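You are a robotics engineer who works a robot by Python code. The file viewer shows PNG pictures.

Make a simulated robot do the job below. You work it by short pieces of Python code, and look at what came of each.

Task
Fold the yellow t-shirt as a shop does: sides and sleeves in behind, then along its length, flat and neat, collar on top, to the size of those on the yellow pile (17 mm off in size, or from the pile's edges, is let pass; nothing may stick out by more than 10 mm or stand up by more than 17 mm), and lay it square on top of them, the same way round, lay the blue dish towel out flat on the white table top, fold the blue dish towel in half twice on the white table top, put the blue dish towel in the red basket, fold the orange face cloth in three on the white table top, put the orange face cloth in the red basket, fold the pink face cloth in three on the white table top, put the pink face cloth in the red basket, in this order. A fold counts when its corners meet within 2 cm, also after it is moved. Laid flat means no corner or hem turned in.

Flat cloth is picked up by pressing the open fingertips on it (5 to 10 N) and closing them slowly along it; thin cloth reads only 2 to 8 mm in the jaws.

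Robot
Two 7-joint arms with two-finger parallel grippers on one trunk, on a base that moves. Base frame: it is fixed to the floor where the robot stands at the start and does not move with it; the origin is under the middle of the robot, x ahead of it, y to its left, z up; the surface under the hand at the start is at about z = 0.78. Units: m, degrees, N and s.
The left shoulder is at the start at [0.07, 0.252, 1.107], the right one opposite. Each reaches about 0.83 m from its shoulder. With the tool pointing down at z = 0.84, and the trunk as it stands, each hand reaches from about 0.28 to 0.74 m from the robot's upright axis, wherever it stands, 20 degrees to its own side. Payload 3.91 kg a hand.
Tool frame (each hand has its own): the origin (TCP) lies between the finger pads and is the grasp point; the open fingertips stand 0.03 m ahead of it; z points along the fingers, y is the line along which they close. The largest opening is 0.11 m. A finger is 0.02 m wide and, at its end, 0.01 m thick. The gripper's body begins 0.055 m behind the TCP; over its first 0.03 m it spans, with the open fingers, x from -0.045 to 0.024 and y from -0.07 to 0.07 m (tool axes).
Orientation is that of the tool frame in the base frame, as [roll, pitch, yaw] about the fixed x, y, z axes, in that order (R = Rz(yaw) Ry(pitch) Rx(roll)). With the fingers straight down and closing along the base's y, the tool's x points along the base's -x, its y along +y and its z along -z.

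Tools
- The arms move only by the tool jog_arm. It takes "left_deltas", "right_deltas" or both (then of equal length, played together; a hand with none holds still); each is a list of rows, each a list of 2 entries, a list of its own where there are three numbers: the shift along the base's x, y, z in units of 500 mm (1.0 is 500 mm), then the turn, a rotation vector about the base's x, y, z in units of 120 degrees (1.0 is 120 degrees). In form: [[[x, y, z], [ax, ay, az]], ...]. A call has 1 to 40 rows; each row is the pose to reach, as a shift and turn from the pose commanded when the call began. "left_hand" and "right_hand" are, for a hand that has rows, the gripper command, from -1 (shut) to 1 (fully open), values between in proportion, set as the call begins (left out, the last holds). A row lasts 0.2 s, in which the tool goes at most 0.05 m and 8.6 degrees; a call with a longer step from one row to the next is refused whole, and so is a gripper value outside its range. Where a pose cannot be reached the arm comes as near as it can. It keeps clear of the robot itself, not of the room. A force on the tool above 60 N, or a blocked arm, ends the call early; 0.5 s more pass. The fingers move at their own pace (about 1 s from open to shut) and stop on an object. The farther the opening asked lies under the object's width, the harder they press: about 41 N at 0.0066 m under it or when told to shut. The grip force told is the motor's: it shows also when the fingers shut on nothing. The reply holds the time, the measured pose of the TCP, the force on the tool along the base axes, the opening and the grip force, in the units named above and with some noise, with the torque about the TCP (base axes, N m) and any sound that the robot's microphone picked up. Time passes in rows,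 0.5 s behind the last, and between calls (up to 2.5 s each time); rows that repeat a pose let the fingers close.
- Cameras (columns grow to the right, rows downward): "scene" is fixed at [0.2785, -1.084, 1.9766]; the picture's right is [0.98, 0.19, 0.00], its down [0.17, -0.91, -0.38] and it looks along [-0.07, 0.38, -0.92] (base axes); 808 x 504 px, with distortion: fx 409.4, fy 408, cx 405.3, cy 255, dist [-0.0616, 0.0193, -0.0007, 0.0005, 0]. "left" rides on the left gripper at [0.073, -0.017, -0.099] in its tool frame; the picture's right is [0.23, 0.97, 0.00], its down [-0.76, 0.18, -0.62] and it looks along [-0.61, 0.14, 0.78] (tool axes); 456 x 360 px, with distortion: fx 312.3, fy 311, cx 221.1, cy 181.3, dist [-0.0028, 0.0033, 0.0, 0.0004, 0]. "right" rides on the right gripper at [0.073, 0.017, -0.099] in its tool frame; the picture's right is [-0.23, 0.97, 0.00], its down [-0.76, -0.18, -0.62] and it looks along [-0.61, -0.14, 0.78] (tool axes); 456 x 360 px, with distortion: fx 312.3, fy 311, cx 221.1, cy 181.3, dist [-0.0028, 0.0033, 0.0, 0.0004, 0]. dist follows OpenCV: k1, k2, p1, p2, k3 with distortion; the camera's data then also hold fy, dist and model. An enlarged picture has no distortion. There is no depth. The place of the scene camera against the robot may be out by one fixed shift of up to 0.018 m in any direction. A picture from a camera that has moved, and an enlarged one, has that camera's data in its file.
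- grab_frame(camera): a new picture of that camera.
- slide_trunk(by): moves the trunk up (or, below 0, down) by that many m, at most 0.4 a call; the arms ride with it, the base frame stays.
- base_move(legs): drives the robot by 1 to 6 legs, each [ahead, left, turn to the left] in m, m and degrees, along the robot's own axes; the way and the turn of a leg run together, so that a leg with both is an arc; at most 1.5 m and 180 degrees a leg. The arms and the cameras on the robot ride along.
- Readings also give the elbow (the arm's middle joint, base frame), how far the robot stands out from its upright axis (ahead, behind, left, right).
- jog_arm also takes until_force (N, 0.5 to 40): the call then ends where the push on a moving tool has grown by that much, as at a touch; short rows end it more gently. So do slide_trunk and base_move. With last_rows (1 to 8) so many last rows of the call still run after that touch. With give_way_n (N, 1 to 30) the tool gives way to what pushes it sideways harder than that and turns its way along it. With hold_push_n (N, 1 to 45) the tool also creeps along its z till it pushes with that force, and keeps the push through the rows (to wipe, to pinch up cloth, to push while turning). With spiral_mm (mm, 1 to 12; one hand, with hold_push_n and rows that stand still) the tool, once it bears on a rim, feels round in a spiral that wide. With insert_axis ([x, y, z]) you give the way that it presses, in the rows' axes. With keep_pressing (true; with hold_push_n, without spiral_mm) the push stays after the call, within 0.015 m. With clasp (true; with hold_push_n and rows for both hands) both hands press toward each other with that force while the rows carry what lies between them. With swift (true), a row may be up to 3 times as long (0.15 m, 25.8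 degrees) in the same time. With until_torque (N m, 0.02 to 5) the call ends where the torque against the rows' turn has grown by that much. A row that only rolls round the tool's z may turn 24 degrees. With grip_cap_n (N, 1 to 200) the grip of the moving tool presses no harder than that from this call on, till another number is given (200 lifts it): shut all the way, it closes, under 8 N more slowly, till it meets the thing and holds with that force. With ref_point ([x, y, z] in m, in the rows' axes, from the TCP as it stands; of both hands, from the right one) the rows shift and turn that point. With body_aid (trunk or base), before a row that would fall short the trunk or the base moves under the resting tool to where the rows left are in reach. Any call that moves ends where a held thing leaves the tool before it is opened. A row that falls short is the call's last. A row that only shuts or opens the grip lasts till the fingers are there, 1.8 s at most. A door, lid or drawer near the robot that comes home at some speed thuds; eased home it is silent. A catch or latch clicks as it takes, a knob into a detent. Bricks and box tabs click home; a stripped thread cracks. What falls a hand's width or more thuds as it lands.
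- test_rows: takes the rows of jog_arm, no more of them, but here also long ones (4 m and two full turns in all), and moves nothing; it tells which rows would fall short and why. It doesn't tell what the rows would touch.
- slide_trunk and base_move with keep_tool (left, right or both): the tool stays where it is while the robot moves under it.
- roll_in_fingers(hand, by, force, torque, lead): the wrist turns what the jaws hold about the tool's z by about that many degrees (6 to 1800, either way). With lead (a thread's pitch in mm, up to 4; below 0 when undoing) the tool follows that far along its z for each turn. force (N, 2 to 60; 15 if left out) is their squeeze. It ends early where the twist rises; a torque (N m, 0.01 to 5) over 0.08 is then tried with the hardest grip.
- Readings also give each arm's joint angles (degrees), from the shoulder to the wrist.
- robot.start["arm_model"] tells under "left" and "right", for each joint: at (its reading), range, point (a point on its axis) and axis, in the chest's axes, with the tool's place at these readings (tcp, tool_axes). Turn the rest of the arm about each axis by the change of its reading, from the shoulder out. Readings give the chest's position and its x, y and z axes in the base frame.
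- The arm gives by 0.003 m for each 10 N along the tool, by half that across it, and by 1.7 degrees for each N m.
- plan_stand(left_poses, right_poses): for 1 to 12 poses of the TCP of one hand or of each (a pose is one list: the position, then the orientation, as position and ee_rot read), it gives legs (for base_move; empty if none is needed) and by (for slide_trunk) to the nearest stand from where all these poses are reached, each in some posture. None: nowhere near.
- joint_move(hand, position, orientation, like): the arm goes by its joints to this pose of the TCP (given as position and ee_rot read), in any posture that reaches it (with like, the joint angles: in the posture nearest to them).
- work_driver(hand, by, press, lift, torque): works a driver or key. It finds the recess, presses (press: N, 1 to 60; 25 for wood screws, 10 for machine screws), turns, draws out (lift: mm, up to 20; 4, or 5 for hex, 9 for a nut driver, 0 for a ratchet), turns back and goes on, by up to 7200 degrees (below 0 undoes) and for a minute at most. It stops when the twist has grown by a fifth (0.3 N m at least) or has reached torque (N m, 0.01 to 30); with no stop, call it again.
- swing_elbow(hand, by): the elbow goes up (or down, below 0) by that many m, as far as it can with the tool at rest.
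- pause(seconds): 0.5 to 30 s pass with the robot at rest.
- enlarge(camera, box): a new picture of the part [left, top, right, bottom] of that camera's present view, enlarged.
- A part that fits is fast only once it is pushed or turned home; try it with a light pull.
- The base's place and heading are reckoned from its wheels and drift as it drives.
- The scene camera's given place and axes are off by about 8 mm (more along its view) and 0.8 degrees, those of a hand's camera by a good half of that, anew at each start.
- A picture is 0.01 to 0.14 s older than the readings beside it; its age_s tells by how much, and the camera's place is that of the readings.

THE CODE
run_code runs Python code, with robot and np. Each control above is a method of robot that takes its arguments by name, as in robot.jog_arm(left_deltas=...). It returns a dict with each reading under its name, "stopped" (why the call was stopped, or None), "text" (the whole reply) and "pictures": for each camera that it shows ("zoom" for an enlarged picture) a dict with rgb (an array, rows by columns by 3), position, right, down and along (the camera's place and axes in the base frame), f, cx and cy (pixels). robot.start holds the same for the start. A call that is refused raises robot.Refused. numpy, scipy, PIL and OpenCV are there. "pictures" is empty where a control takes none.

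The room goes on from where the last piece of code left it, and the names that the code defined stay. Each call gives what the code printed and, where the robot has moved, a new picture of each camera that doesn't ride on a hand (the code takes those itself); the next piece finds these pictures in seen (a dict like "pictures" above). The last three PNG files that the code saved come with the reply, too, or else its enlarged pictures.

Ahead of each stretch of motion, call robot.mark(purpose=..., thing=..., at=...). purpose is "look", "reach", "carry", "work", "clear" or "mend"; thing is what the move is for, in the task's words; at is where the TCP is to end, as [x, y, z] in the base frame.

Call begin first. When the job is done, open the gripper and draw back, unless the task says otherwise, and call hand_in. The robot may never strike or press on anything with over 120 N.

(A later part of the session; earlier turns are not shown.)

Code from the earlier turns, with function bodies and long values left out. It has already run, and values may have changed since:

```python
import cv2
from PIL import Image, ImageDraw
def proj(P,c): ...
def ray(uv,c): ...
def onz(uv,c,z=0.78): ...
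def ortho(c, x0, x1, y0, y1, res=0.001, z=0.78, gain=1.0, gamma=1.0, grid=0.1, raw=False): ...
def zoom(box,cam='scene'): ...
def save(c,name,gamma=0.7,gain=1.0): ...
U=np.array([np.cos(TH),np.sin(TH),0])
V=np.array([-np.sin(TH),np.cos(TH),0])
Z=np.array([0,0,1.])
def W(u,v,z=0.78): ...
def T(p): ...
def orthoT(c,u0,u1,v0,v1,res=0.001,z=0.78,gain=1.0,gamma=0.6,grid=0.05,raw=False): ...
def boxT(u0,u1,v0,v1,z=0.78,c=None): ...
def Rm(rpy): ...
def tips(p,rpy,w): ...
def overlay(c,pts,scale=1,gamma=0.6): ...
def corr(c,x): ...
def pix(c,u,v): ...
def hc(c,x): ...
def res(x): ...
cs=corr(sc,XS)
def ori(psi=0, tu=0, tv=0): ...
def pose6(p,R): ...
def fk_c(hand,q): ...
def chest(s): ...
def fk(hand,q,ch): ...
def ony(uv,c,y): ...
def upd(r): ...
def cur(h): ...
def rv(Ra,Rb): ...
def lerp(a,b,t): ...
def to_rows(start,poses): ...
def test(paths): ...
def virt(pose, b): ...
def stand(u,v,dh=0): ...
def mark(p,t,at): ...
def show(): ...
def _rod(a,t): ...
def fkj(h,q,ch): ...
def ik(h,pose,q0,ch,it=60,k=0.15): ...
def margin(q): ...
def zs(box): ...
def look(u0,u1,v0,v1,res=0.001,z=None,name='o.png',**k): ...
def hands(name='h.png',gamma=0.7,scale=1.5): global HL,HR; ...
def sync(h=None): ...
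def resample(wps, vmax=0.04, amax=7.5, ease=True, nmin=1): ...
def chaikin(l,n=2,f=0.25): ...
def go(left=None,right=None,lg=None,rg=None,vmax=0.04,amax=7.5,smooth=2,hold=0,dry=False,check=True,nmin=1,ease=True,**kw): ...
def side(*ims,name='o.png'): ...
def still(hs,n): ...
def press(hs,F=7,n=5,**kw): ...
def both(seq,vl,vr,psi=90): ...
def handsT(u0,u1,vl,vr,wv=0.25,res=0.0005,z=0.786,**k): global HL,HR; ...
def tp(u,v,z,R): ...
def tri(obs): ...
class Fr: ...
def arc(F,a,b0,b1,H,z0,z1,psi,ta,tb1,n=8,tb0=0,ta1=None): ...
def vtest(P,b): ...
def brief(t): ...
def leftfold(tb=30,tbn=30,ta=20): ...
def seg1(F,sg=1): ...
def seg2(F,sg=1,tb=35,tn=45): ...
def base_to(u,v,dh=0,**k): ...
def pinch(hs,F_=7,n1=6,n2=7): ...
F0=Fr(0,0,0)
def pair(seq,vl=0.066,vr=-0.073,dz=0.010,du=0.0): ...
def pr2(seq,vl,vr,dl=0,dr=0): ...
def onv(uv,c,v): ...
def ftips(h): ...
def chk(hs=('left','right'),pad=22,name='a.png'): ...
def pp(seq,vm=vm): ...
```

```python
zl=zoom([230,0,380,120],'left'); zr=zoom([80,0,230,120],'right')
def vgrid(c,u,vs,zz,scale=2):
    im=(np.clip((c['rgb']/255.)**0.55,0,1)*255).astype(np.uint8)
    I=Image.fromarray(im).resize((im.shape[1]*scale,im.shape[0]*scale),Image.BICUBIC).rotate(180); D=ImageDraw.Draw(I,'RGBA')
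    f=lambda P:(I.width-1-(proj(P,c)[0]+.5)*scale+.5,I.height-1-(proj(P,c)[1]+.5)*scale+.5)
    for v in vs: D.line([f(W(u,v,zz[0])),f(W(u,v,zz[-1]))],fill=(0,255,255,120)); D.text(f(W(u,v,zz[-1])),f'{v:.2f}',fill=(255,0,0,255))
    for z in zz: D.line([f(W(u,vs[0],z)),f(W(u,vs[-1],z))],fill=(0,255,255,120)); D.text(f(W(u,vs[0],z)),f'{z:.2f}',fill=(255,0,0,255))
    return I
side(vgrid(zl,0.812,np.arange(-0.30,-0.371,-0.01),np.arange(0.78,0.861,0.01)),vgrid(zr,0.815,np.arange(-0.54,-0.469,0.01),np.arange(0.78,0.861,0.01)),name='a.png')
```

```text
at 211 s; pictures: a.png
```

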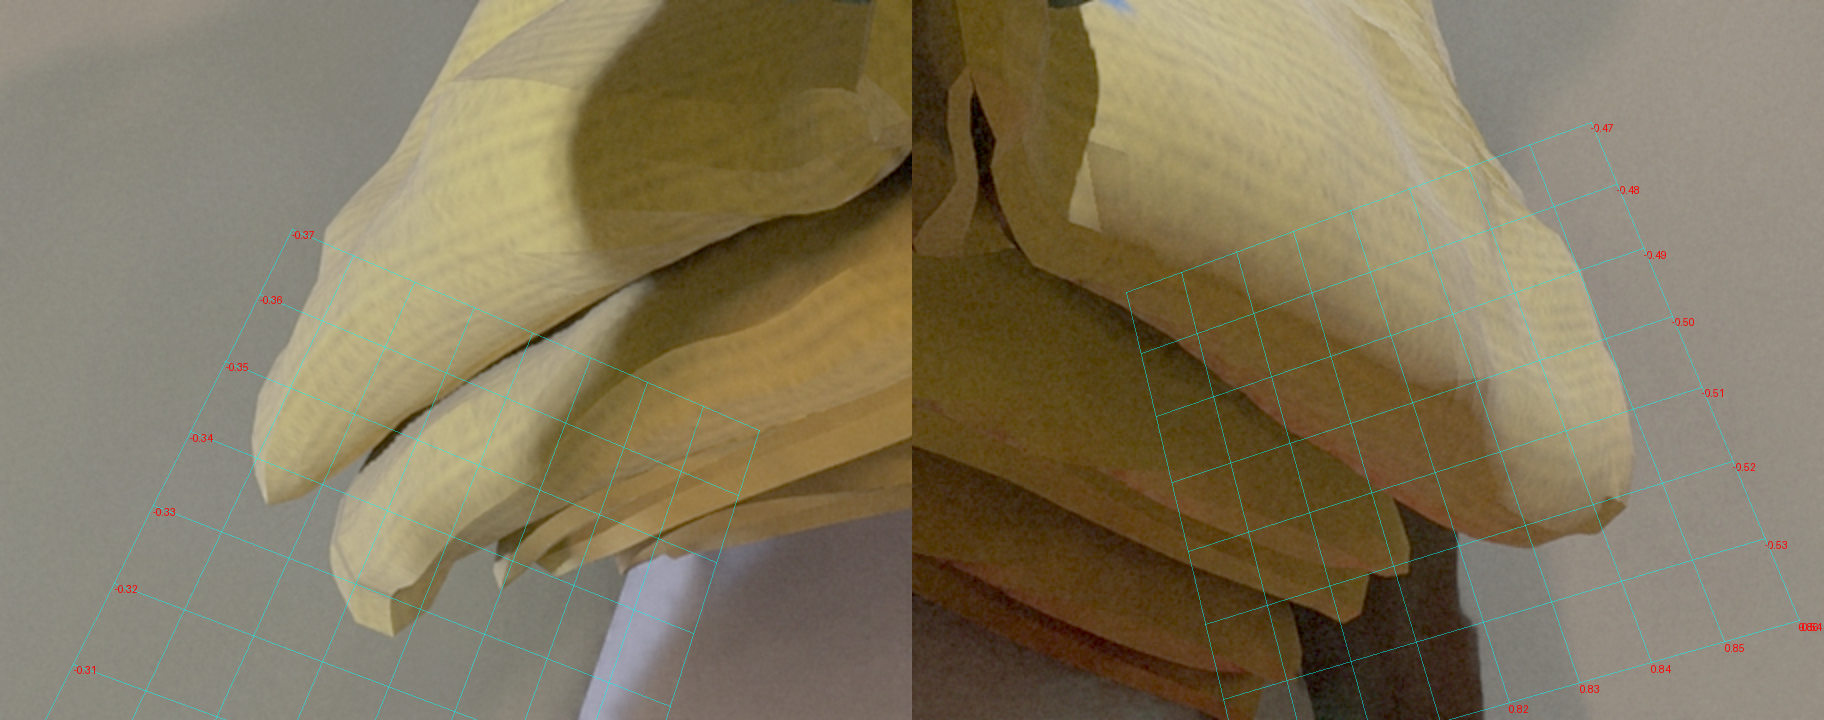

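```python
mark('clear','yellow t-shirt',W(0.55,-0.36,0.88))
go(left=[F0.tip(0.636,-0.368,0.839,-87.5,62)],right=[F0.tip(0.6435,-0.4965,0.839,92.5,62)],lg=0.024,rg=0.024,hold=3)
go(left=[F0.tip(0.60,-0.369,0.841,-87.5,62),F0.tip(0.585,-0.36,0.86,-88,55),F0.tip(0.62,-0.29,0.90,-88,30)],right=[F0.tip(0.607,-0.498,0.841,92.5,62),F0.tip(0.59,-0.505,0.86,92,55),F0.tip(0.62,-0.56,0.90,92,30)],vmax=0.02)
show(); hands()
c=look(0.56,0.88,-0.58,-0.27,res=0.0004,z=0.83,grid=0.02,gamma=0.5,gain=1.2)
```

```text
left T [ 0.6054 -0.2903  0.9262] dir [ 0.5   0.   -0.87] y [0.87 0.03 0.5 ] F [-0.3, 0.3, 0.1] w 0.0242 g 0.1 q [130.3, 31.4, -108.4, 110.1, 64.7, -70.4, -2.4]
right T [ 0.6051 -0.5606  0.9255] dir [ 0.5   0.   -0.87] y [-0.86 -0.04 -0.5 ] F [-0.2, -0.6, -0.2] w 0.0242 g 0.1 q [127.4, 37.7, -105.1, 112.5, 62.3, -71.5, -10.5]
t 214.8 base [-0.1117, -0.395, -22.9] chest [-0.0663, -0.4152, 1.1249] stop None
at 215 s; pictures: scene, h.png, o.png
```

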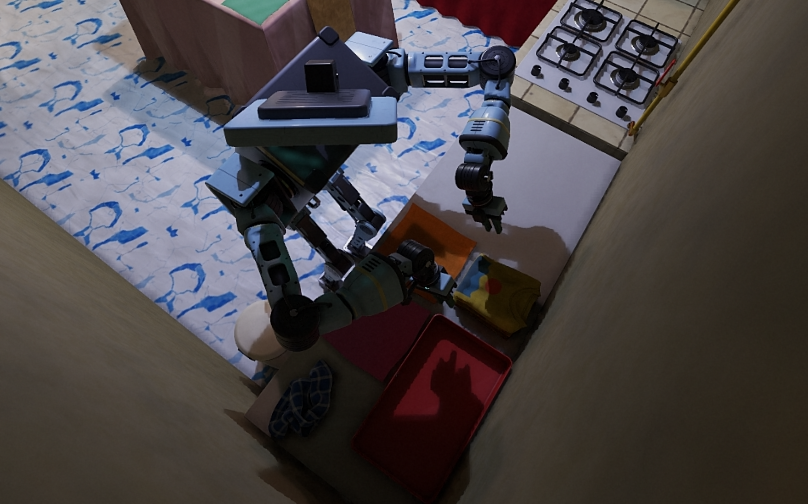

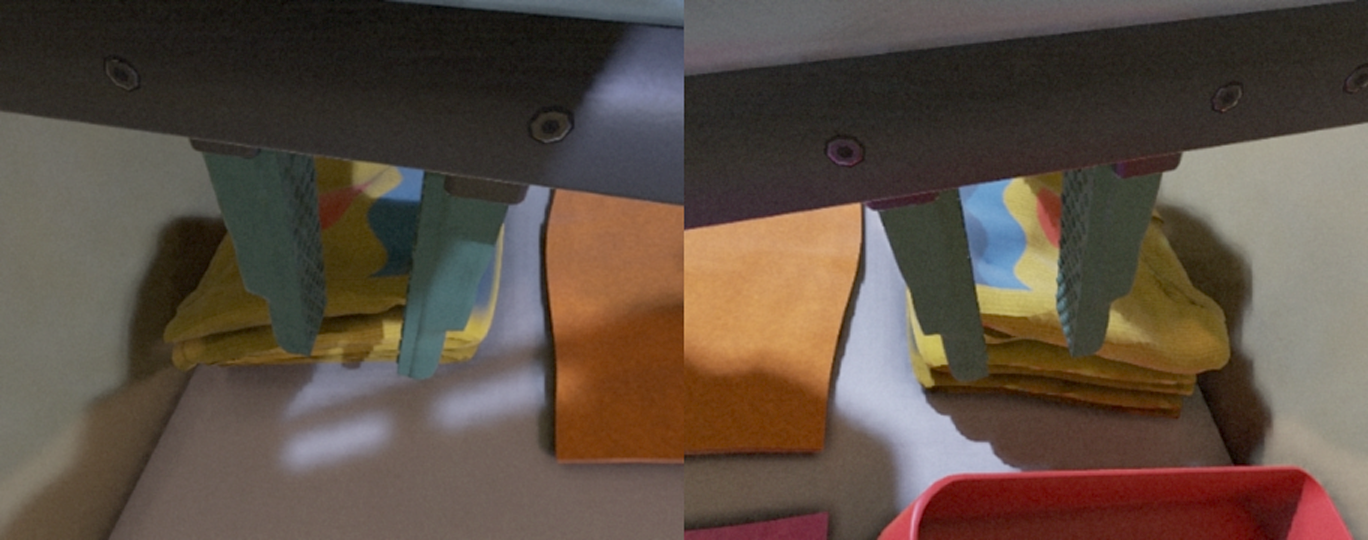

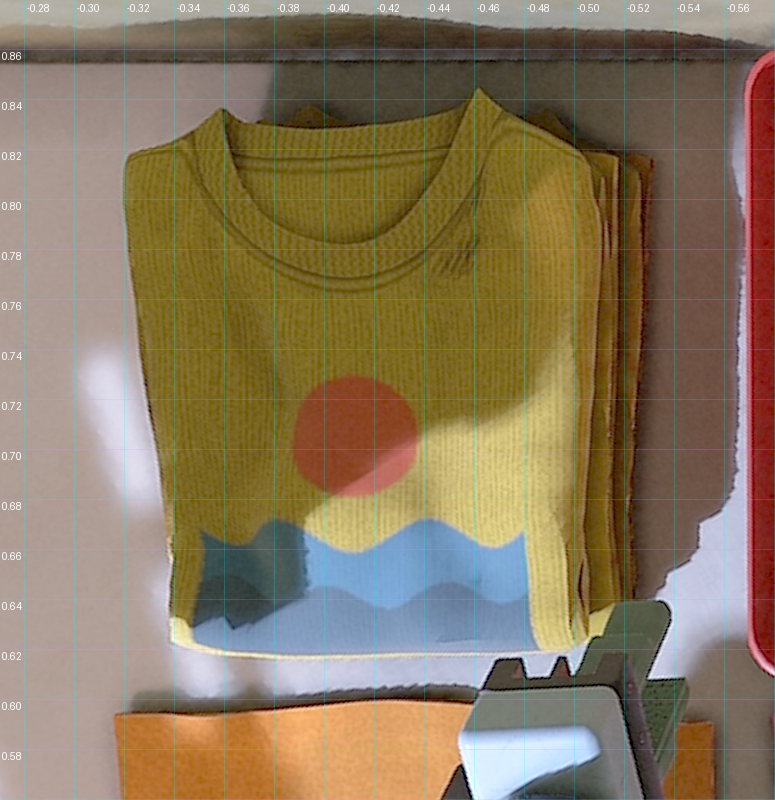

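```python
mark('reach','yellow t-shirt',W(0.77,-0.30,0.86))
go(left=[F0.tip(0.715,-0.315,0.905,-90,12)],right=[F0.tip(0.715,-0.535,0.905,90,12)],lg=0.11,rg=0.11,hold=2)
hands()
zl=zoom([70,40,400,250],'left'); zr=zoom([60,40,390,250],'right'); zc=zs(boxT(0.60,0.86,-0.54,-0.30,0.83,cs))
side(orthoT(zl,0.60,0.86,-0.54,-0.30,res=0.0005,z=0.84,grid=0.02),orthoT(zr,0.60,0.86,-0.54,-0.30,res=0.0005,z=0.84,grid=0.02),orthoT(zc,0.60,0.86,-0.54,-0.30,res=0.0005,z=0.84,grid=0.02),name='ho.png')
```

```text
at 216 s; pictures: scene, h.png, ho.png
```

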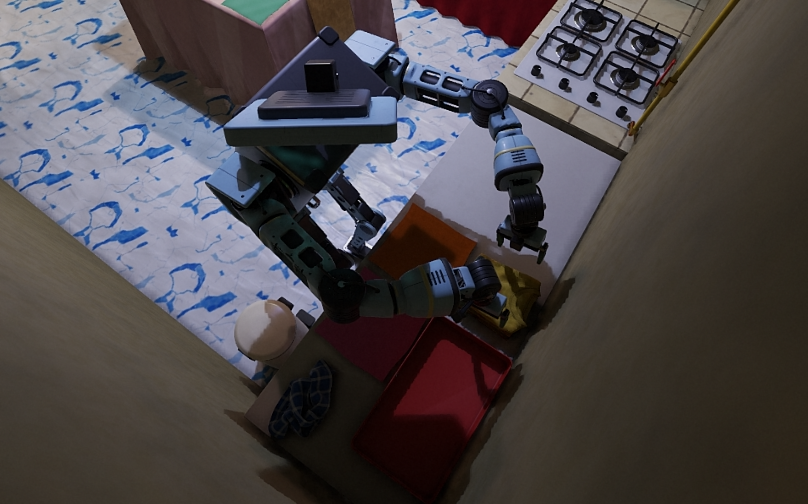

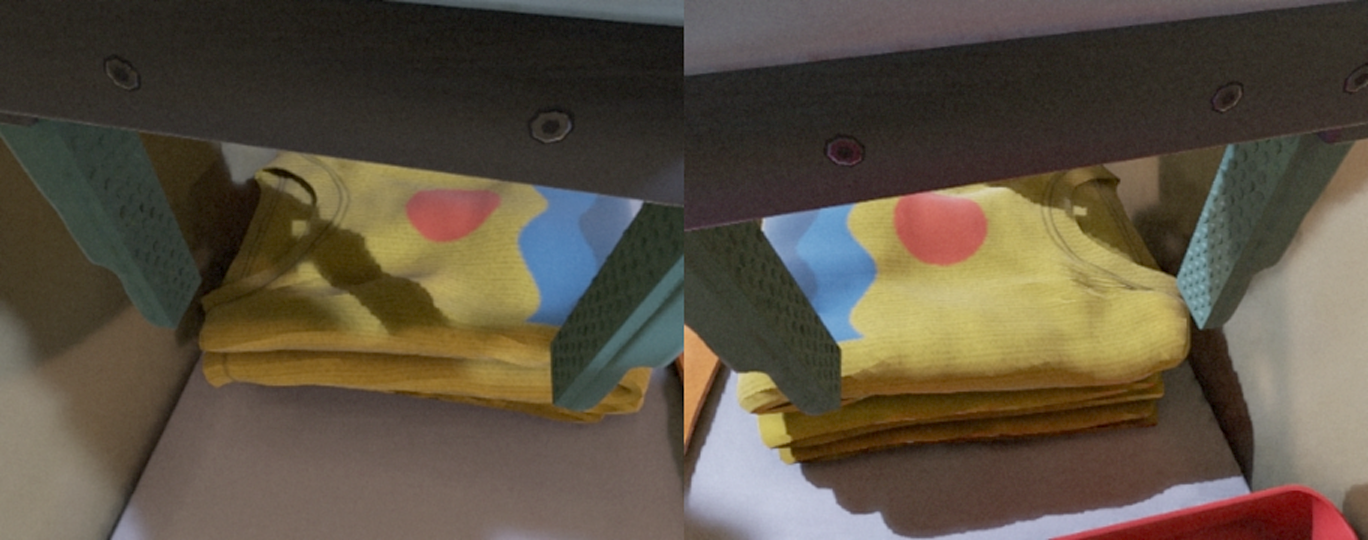

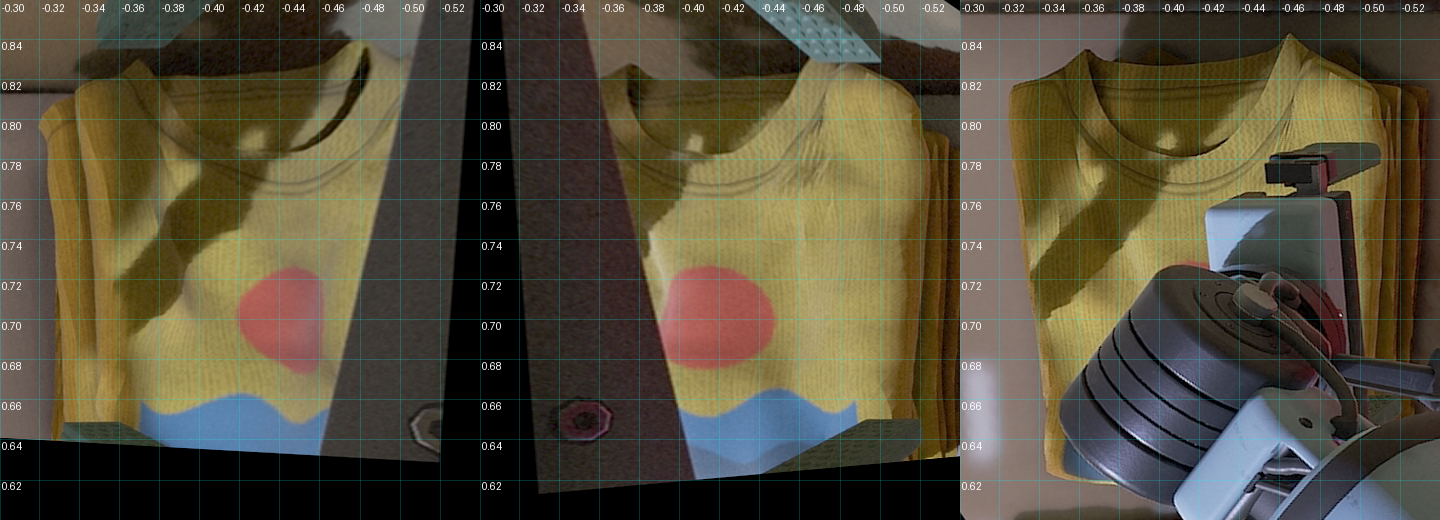

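```python
mark('work','yellow t-shirt',W(0.79,-0.332,0.846))
go(left=[F0.tip(0.785,-0.302,0.885,-90,26),F0.tip(0.80,-0.302,0.821,-90,28)],right=[F0.tip(0.775,-0.539,0.89,90,26),F0.tip(0.792,-0.539,0.825,90,28)],lg=0,rg=0,grip_cap_n=200,vmax=0.02)
go(left=[F0.tip(0.80,-0.334,0.821,-90,28)],right=[F0.tip(0.792,-0.518,0.825,90,28)],vmax=0.007)
show(); hands('h0.png')
go(left=[F0.tip(0.80,-0.31,0.825,-90,28),F0.tip(0.77,-0.31,0.89,-90,20),F0.tip(0.715,-0.315,0.905,-90,12)],right=[F0.tip(0.792,-0.536,0.83,90,28),F0.tip(0.765,-0.536,0.89,90,20),F0.tip(0.715,-0.535,0.905,90,12)],vmax=0.025)
hands()
def trio(z=0.84):
    global zl,zr,zc
    zl=zoom([70,40,400,250],'left'); zr=zoom([60,40,390,250],'right'); zc=zs(boxT(0.60,0.86,-0.54,-0.30,0.83,cs))
    side(*[orthoT(c,0.60,0.86,-0.54,-0.30,res=0.0005,z=z,grid=0.02) for c in(zl,zr,zc)],name='ho.png')
trio()
```

```text
left T [ 0.7864 -0.3342  0.8471] dir [ 0.47 -0.   -0.88] y [0.88 0.   0.47] F [0.1, 0.4, 0.1] w 0.0 g 31.8 q [115.3, 4.0, -107.2, 45.2, 78.2, -55.2, -40.1]
right T [ 0.7785 -0.5186  0.8516] dir [ 0.47  0.   -0.88] y [-0.88  0.   -0.47] F [-0.8, -0.9, 0.1] w 0.0 g 32.0 q [115.4, 11.3, -104.1, 53.9, 74.3, -56.8, -38.8]
t 219.7 base [-0.1116, -0.3949, -22.9] chest [-0.0662, -0.415, 1.1247] stop None
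at 222 s; pictures: scene, h0.png, h.png, ho.png
```

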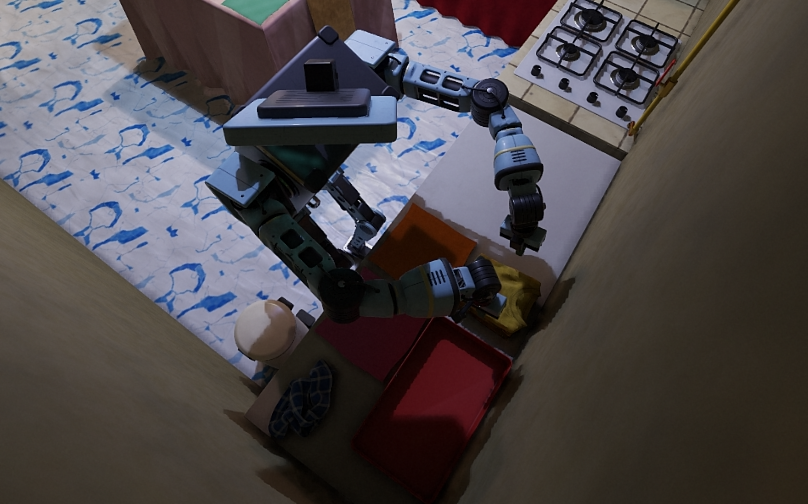

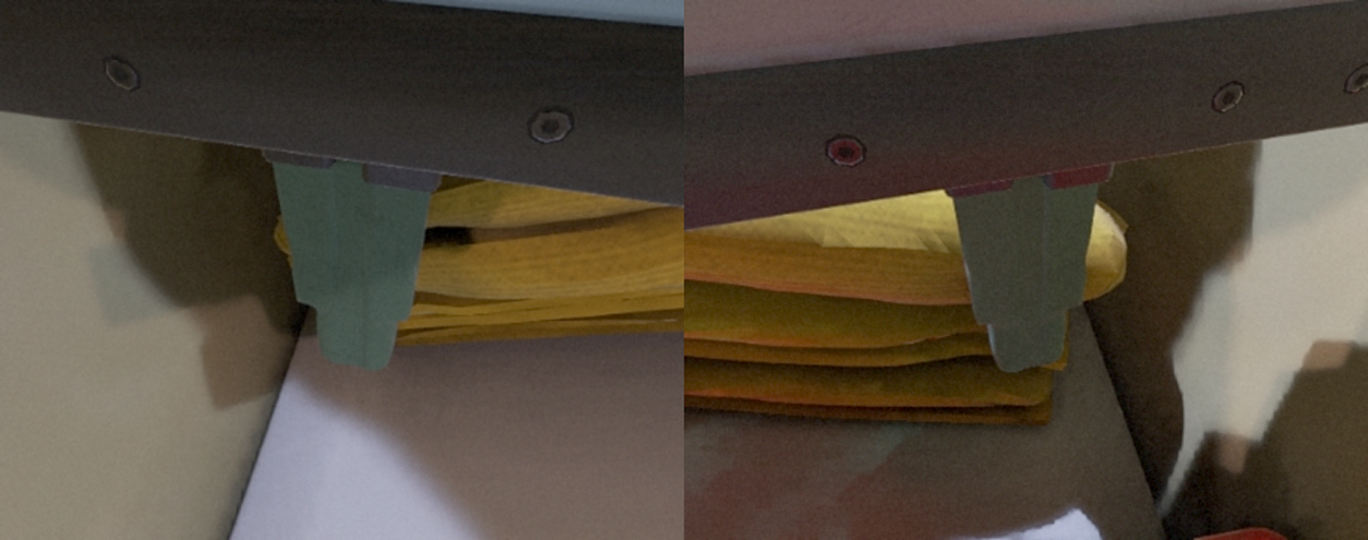

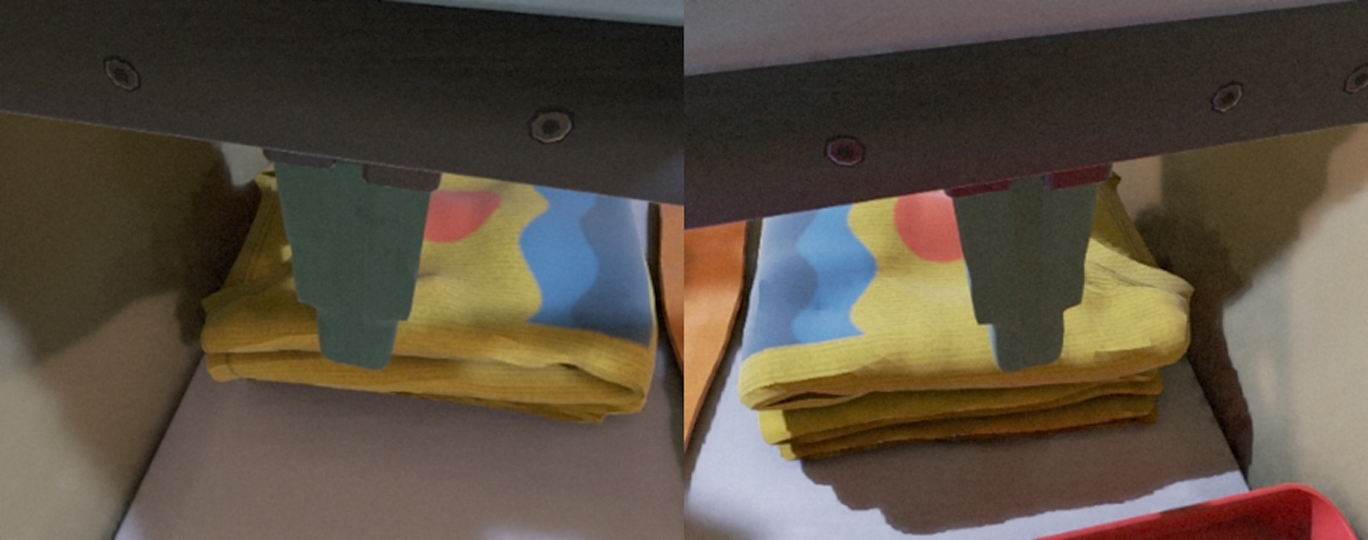

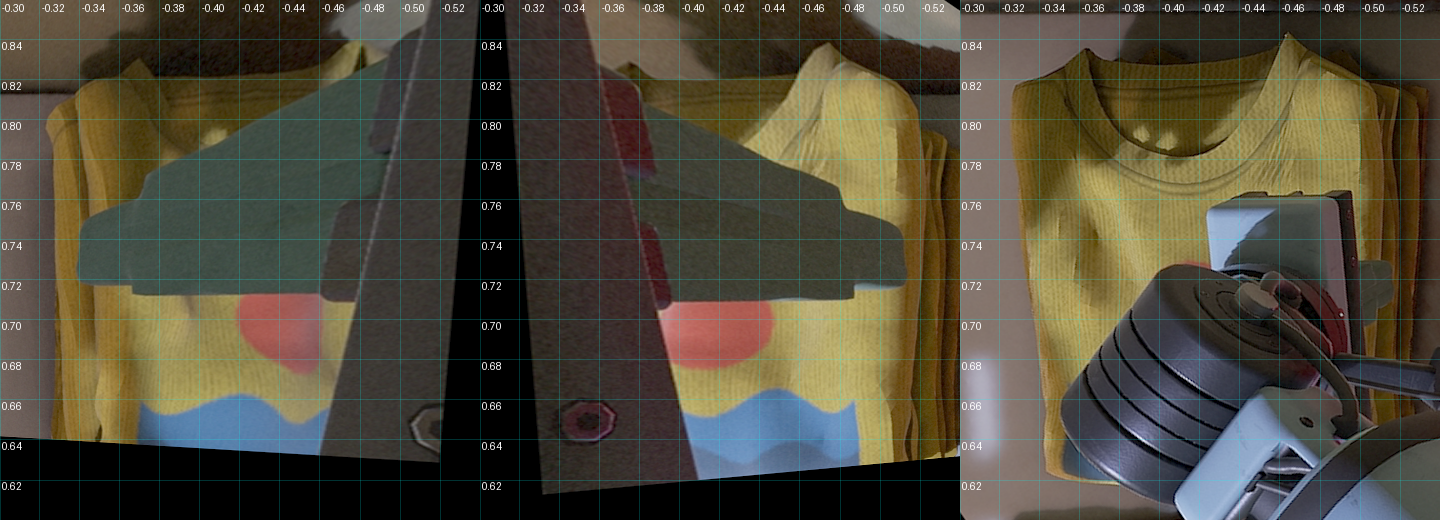

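```python
mark('work','yellow t-shirt',W(0.79,-0.33,0.846))
go(left=[F0.tip(0.785,-0.30,0.875,-90,24,-15),F0.tip(0.797,-0.305,0.824,-90,24,-25)],vmax=0.025)
go(left=[F0.tip(0.797,-0.345,0.824,-90,24,-25)],vmax=0.008)
show(); hands('h0.png')
mark('work','yellow t-shirt',W(0.71,-0.42,0.86))
go(left=[F0.tip(0.797,-0.31,0.83,-90,24,-25),F0.tip(0.76,-0.31,0.89,-90,15,-10),F0.tip(0.715,-0.315,0.905,-90,12)],right=[F0.tip(0.705,-0.55,0.91,90,10),F0.tip(0.70,-0.57,0.92,90,8),F0.tip(0.70,-0.58,0.92,90,8)],lg=0.11,rg=0.11,vmax=0.025,hold=2)
hands(); trio()
```

```text
left T [ 0.7855 -0.3332  0.8485] dir [ 0.41 -0.39 -0.83] y [0.91 0.17 0.37] F [0.0, 0.8, 0.1] w 0.0 g 32.0 q [109.2, 13.3, -92.5, 48.1, 92.4, -46.7, -52.2]
right T [ 0.7089 -0.5351  0.9341] dir [ 0.21 -0.   -0.98] y [-0.98 -0.   -0.21] F [-0.4, -0.7, -0.4] w 0.0 g 32.5 q [124.7, 18.8, -100.1, 67.1, 89.5, -76.9, -41.3]
t 225.5 base [-0.1117, -0.395, -22.9] chest [-0.0662, -0.4153, 1.1244] stop None
at 227 s; pictures: scene, h0.png, h.png, ho.png
```

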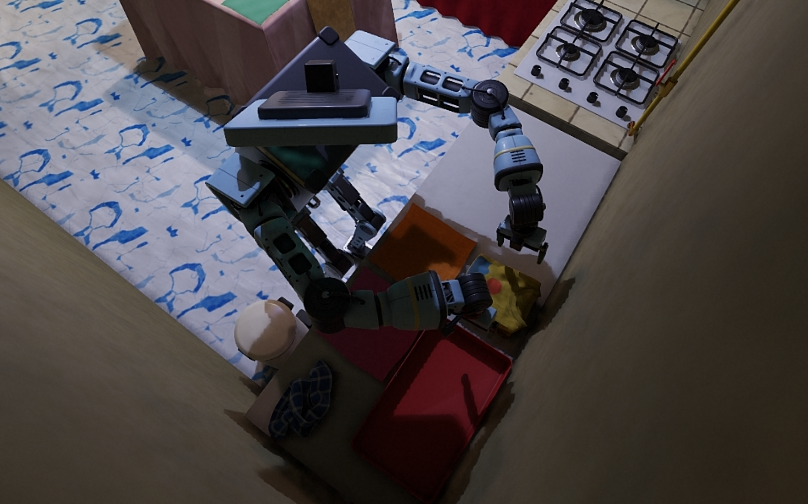

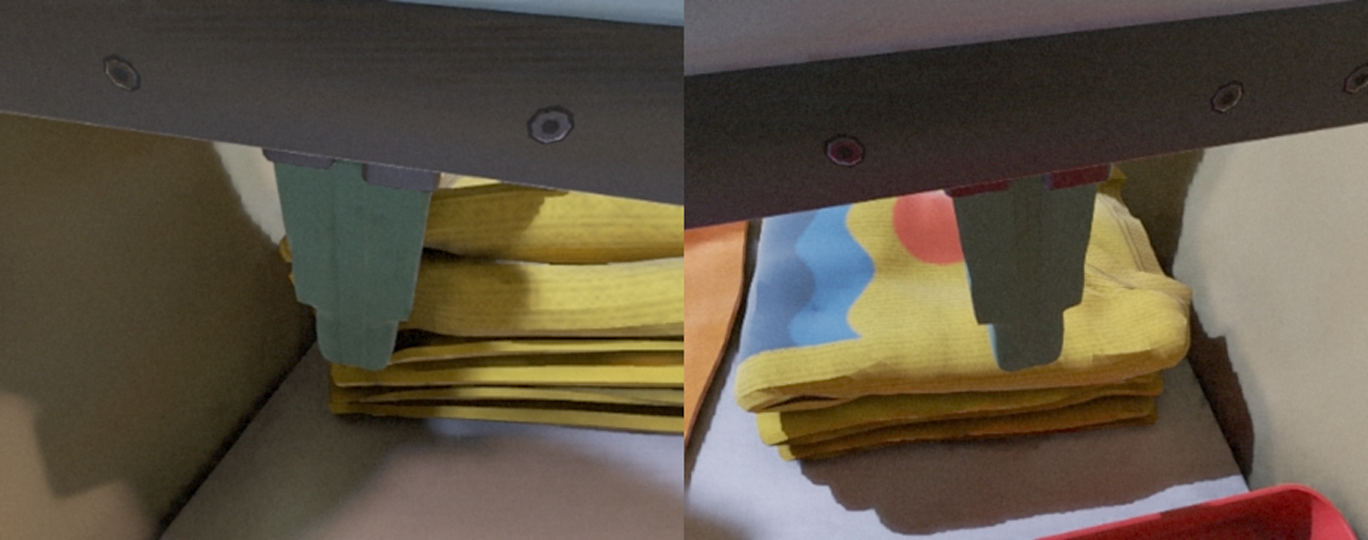

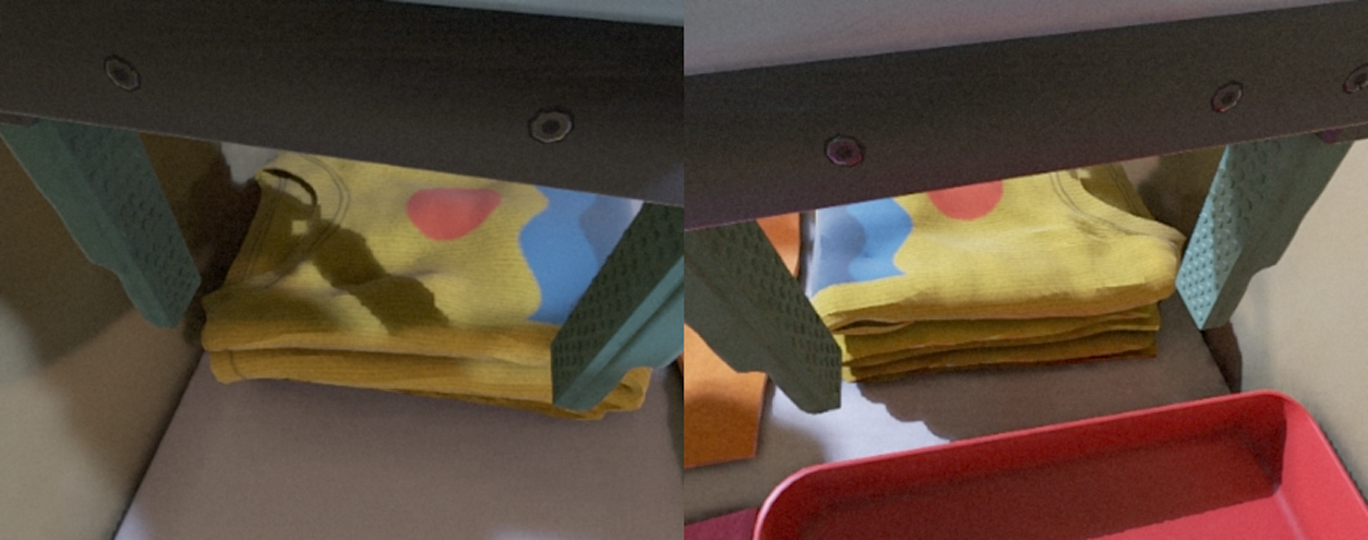

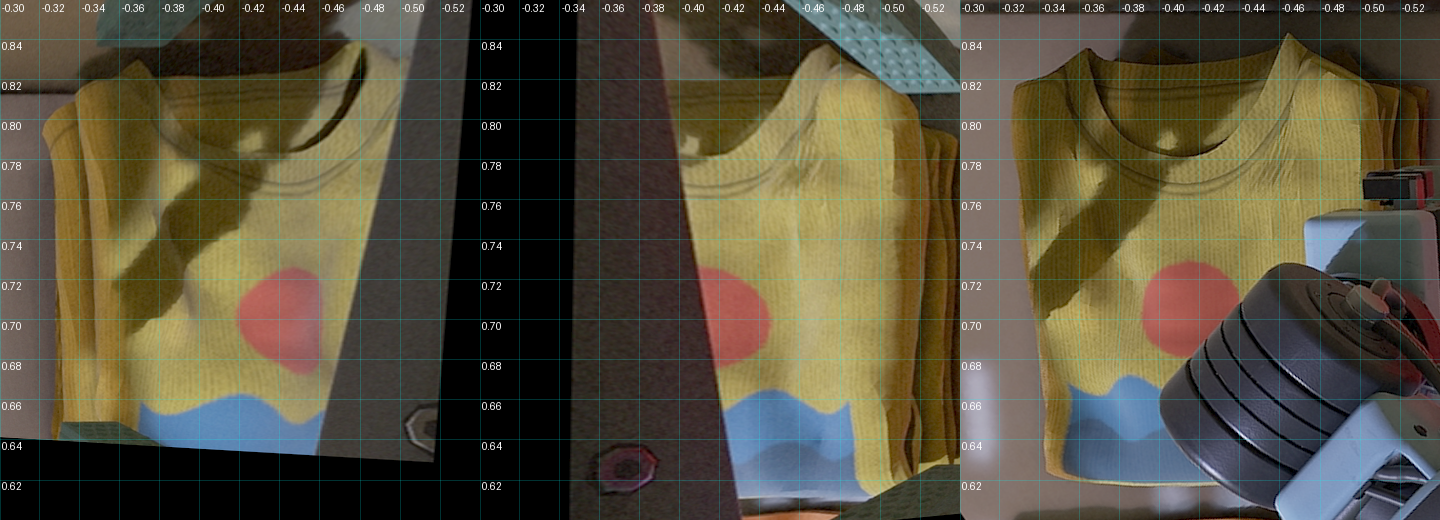

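```python
mark('work','yellow t-shirt',W(0.708,-0.42,0.86))
Rl,Rr=ori(-90),ori(90)
go(left=[tp(0.71,-0.40,0.895,Rl),tp(0.708,-0.42,0.87,Rl),tp(0.708,-0.42,0.838,Rl)],vmax=0.025)
press(('left',),15,6); show()
go(left=[tp(0.708,-0.42,0.87,Rl),tp(0.708,-0.42,0.872,Rl)],vmax=0.03,smooth=0)
go(left=[tp(0.708,-0.415,0.838,Rl)],lg=0.035,vmax=0.009)
press(('left',),15,5); show()
go(left=[tp(0.708,-0.415,0.88,Rl),tp(0.715,-0.315,0.905,ori(-90,12))],lg=0.11,vmax=0.025,hold=1)
hands(); trio()
```

```text
Traceback (most recent call last):
  File "code77", line 4, in <module>
    go(left=[tp(0.71,-0.40,0.895,Rl),tp(0.708,-0.42,0.87,Rl),tp(0.708,-0.42,0.838,Rl)],vmax=0.025)
    ~~^^^^^^^^^^^^^^^^^^^^^^^^^^^^^^^^^^^^^^^^^^^^^^^^^^^^^^^^^^^^^^^^^^^^^^^^^^^^^^^^^^^^^^^^^^^^
  File "code13", line 37, in go
    if 'short' in t and 'would fall short' in t: raise Exception(t)
                                                 ^^^^^^^^^^^^^^^^^^
Exception: left hand would fall short: row 5, 6, 7 (row 5: the arm would meet the robot's body; short by 0.013 m and 0.0 degrees; the last pose is in reach with the trunk moved by -0.05 m; with body_aid the robot looks for a place from which the rows are in reach)
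at 227 s; pictures: scene
```

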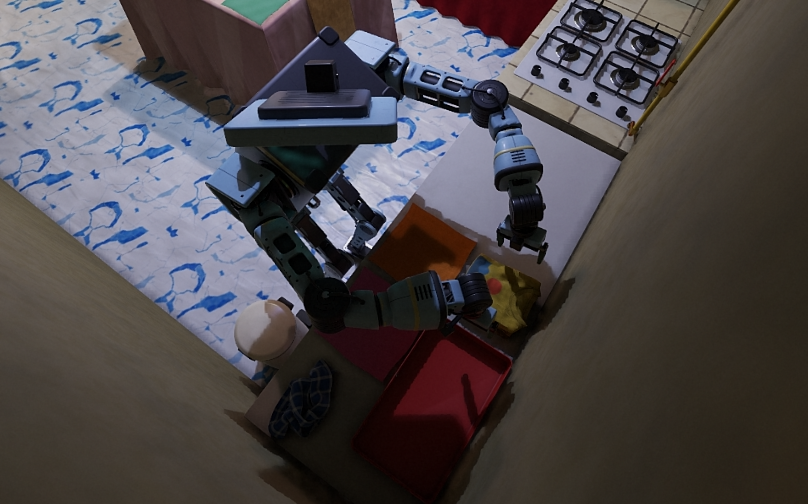

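```python
Rl=ori(-90,0,-14)
go(left=[tp(0.71,-0.40,0.895,Rl),tp(0.708,-0.42,0.87,Rl),tp(0.708,-0.42,0.838,Rl)],vmax=0.025)
press(('left',),15,6); show()
go(left=[tp(0.708,-0.42,0.872,Rl)],vmax=0.03)
go(left=[tp(0.708,-0.415,0.838,Rl)],lg=0.035,vmax=0.009)
press(('left',),15,5); show()
go(left=[tp(0.708,-0.415,0.88,Rl),tp(0.715,-0.315,0.905,ori(-90,12))],lg=0.11,vmax=0.025,hold=1)
hands(); trio()
```

```text
left T [ 0.7092 -0.4185  0.85  ] dir [ 0.01 -0.24 -0.97] y [1.   0.   0.01] F [0.3, 2.0, 8.7] w 0.11 g 0.0 q [111.1, -5.7, -92.0, 29.3, 99.1, -74.6, -56.8]
right T [ 0.6948 -0.5803  0.9503] dir [ 0.14 -0.   -0.99] y [-0.99 -0.   -0.14] F [-0.5, -0.9, 0.0] w 0.1096 g 0.1 q [125.6, 24.9, -98.8, 70.2, 92.2, -81.1, -45.1]
t 230.8 base [-0.1117, -0.3949, -22.9] chest [-0.0673, -0.4145, 1.1261] stop None
left T [ 0.7073 -0.4124  0.8457] dir [-0.01 -0.24 -0.97] y [ 1.   -0.   -0.01] F [0.2, 1.1, 3.9] w 0.0351 g 0.0 q [110.1, -5.0, -89.7, 29.9, 96.6, -75.9, -56.9]
right T [ 0.6952 -0.5802  0.9501] dir [ 0.14 -0.   -0.99] y [-0.99 -0.   -0.14] F [-0.4, -0.7, 0.1] w 0.1096 g 0.1 q [125.6, 24.9, -98.8, 70.2, 92.2, -81.2, -45.1]
t 234.9 base [-0.1117, -0.3949, -22.9] chest [-0.0668, -0.4149, 1.1259] stop None
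at 237 s; pictures: scene, h.png, ho.png
```

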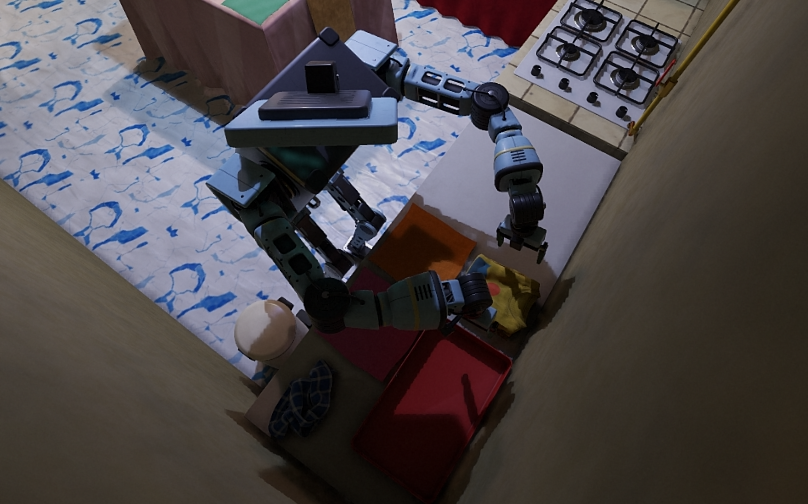

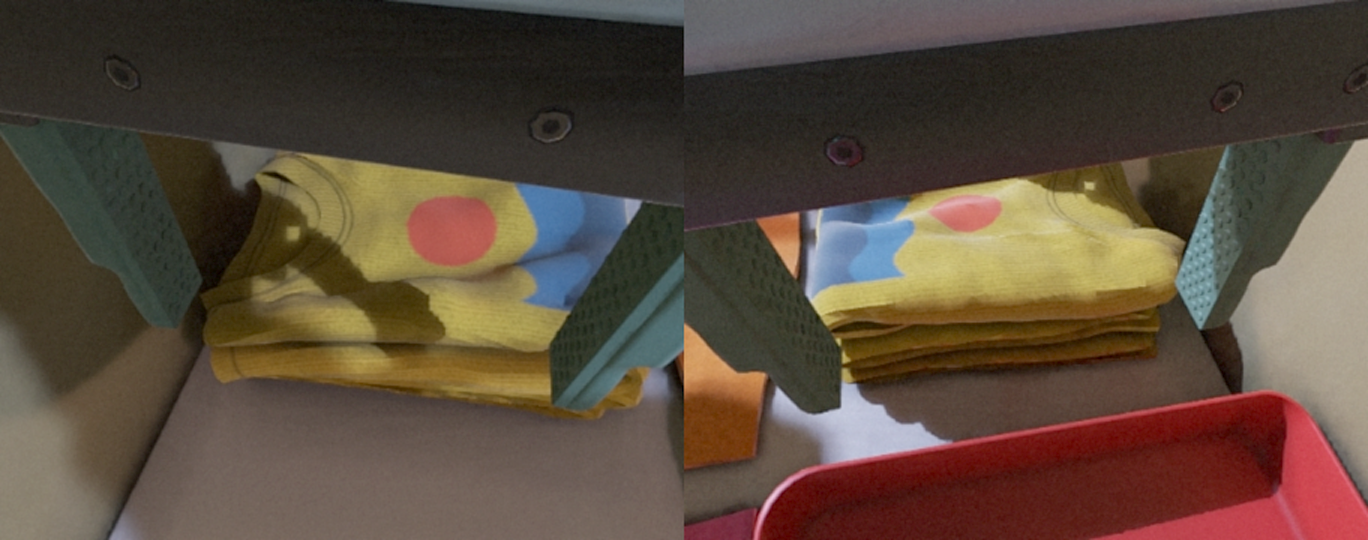

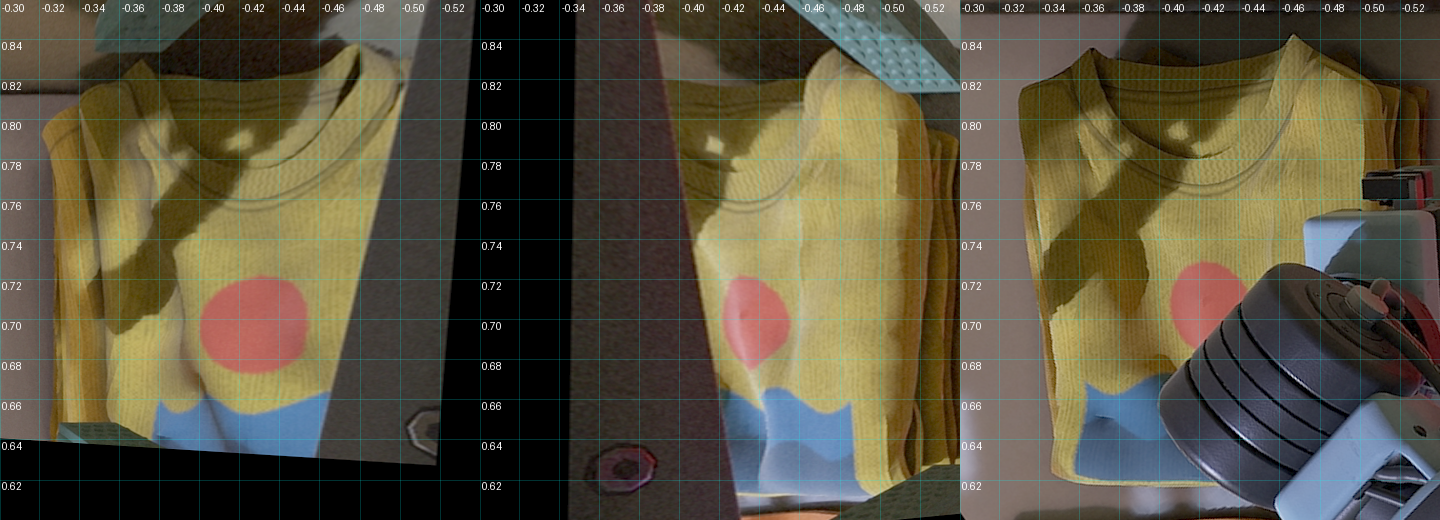

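```python
from scipy import ndimage as ndi
def tiles(cam,boxes):
    return [zs(b) if cam=='scene' else zoom(b,cam) for b in boxes]
def mosaic(cl,u0,u1,v0,v1,res,z):
    us=u1-res*np.arange(int(round((u1-u0)/res))); vs=v1-res*np.arange(int(round((v1-v0)/res)))
    A,B=np.meshgrid(us,vs,indexing='ij'); P=A[...,None]*U+B[...,None]*V+z*Z
    out=np.zeros(A.shape,np.float32); wt=np.zeros(A.shape,np.float32)
    for c in cl:
        if 'g' not in c:
            g=np.log(c['rgb'][...,:2].astype(np.float32).sum(-1)+8); c['g']=g
        uv=proj(P,c).astype(np.float32); H_,W_=c['g'].shape
        m=np.clip(np.minimum(np.minimum(uv[...,0],W_-1-uv[...,0]),np.minimum(uv[...,1],H_-1-uv[...,1]))/20,0,1)
        out+=cv2.remap(c['g'],uv[...,0],uv[...,1],cv2.INTER_LINEAR)*m; wt+=m
    return out/np.maximum(wt,1e-6),wt>0
def sweep(ca,cb,box,zs_,res=0.0005,win=7,shift=(0,0)):
    sc_=[]
    for z in zs_:
        a,ma=mosaic(ca,*box,res,z); b,mb=mosaic(cb,box[0]+shift[0],box[1]+shift[0],box[2]+shift[1],box[3]+shift[1],res,z)
        f=lambda x:cv2.GaussianBlur(x,(0,0),0.8)-cv2.GaussianBlur(x,(0,0),4)
        a=np.tanh(f(a)*25); b=np.tanh(f(b)*25); G=lambda x:cv2.GaussianBlur(x,(0,0),win)
        sc_.append(G(a*b)/np.sqrt(G(a*a)*G(b*b)+1e-6)*(ma&mb))
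    return np.array(sc_)
tl3=tiles('left',[[x,y,x+152,y+120] for x in(80,180,270) for y in(80,160)])
tr3=tiles('right',[[x,y,x+152,y+120] for x in(70,160,250) for y in(100,170)])
ts3=[zs(boxT(0.60,0.86,-0.54,-0.30,0.83,cs))]
box=(0.60,0.86,-0.54,-0.30); zz=np.arange(0.81,0.875,0.001)
best=None
for du in(-0.002,0.001,0.004):
    s1=sweep(tl3,ts3,box,zz[::2],shift=(du,0.011)); print(du,np.sort(s1.max(0).ravel())[-60000:].mean())
```

```text
-0.002 0.5070058
0.001 0.5193627
0.004 0.5467995
at 237 s; pictures: 530_zoom.png, 531_zoom.png, 532_zoom.png
```

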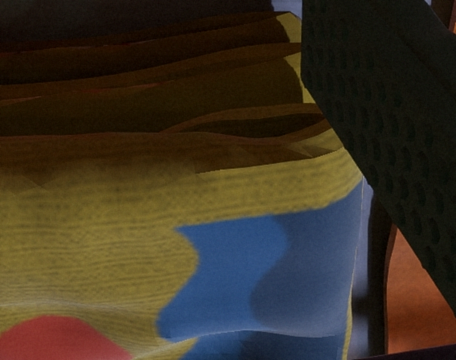

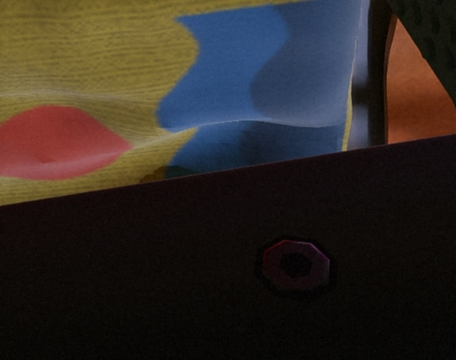

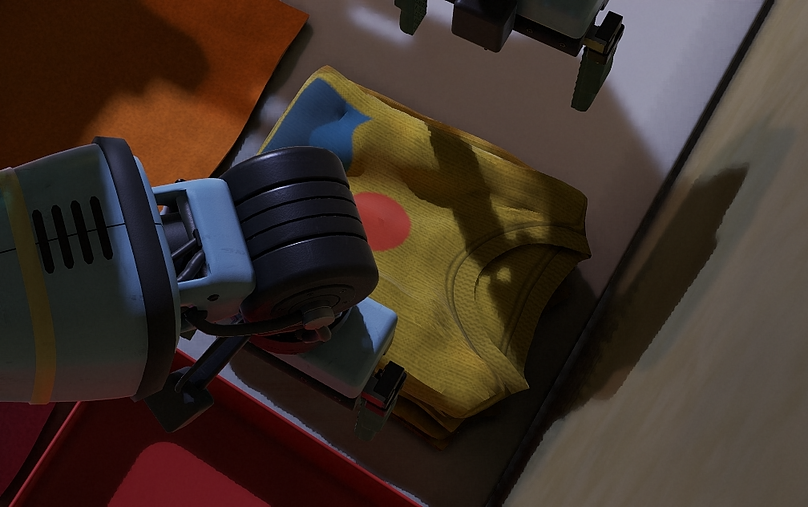

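```python
b=boxT(0.60,0.86,-0.54,-0.30,0.83,cs); print(b)
ts3=[zs([x,y,x+64,y+40]) for x in range(b[0],b[2]-30,34) for y in range(b[1]+5,b[3]-20,26)]
def hmap(ca,cb,shifts,res=0.0004,win=12):
    best=None
    for sh in shifts:
        s1=sweep(ca,cb,box,zz,res=res,win=win,shift=sh); q=np.sort(s1.max(0).ravel())[-60000:].mean(); print(sh,q)
        if best is None or q>best[0]: best=(q,s1)
    s1=best[1]; return zz[s1.argmax(0)],s1.max(0)
def cmap(h,q,thr=0.3):
    x=np.clip((h-0.81)/0.06,0,1); im=cv2.applyColorMap((x*255).astype(np.uint8),cv2.COLORMAP_TURBO)[...,::-1].copy(); im[q<thr]=0
    I=Image.fromarray(im); D=ImageDraw.Draw(I)
    for i in range(25,h.shape[0],50):
        for j in range(25,h.shape[1],50):
            if q[i,j]>thr: D.text((j-8,i-5),f'{(h[i,j]-0.8)*1000:.0f}',fill=(255,255,255))
    return I
h1,q1=hmap(tl3,ts3,[(0.004,0.011),(0.006,0.011),(0.008,0.011)])
h2,q2=hmap(tr3,ts3,[(0.004,0.008),(0.006,0.008),(0.008,0.008)])
side(cmap(h1,q1),cmap(h2,q2),name='a.png')
```

```text
[439, 239, 557, 353]
(0.004, 0.011) 0.48818654
(0.006, 0.011) 0.4885834
(0.008, 0.011) 0.45475596
(0.004, 0.008) 0.41356802
(0.006, 0.008) 0.53410906
(0.008, 0.008) 0.43822545
at 237 s; pictures: a.png
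```

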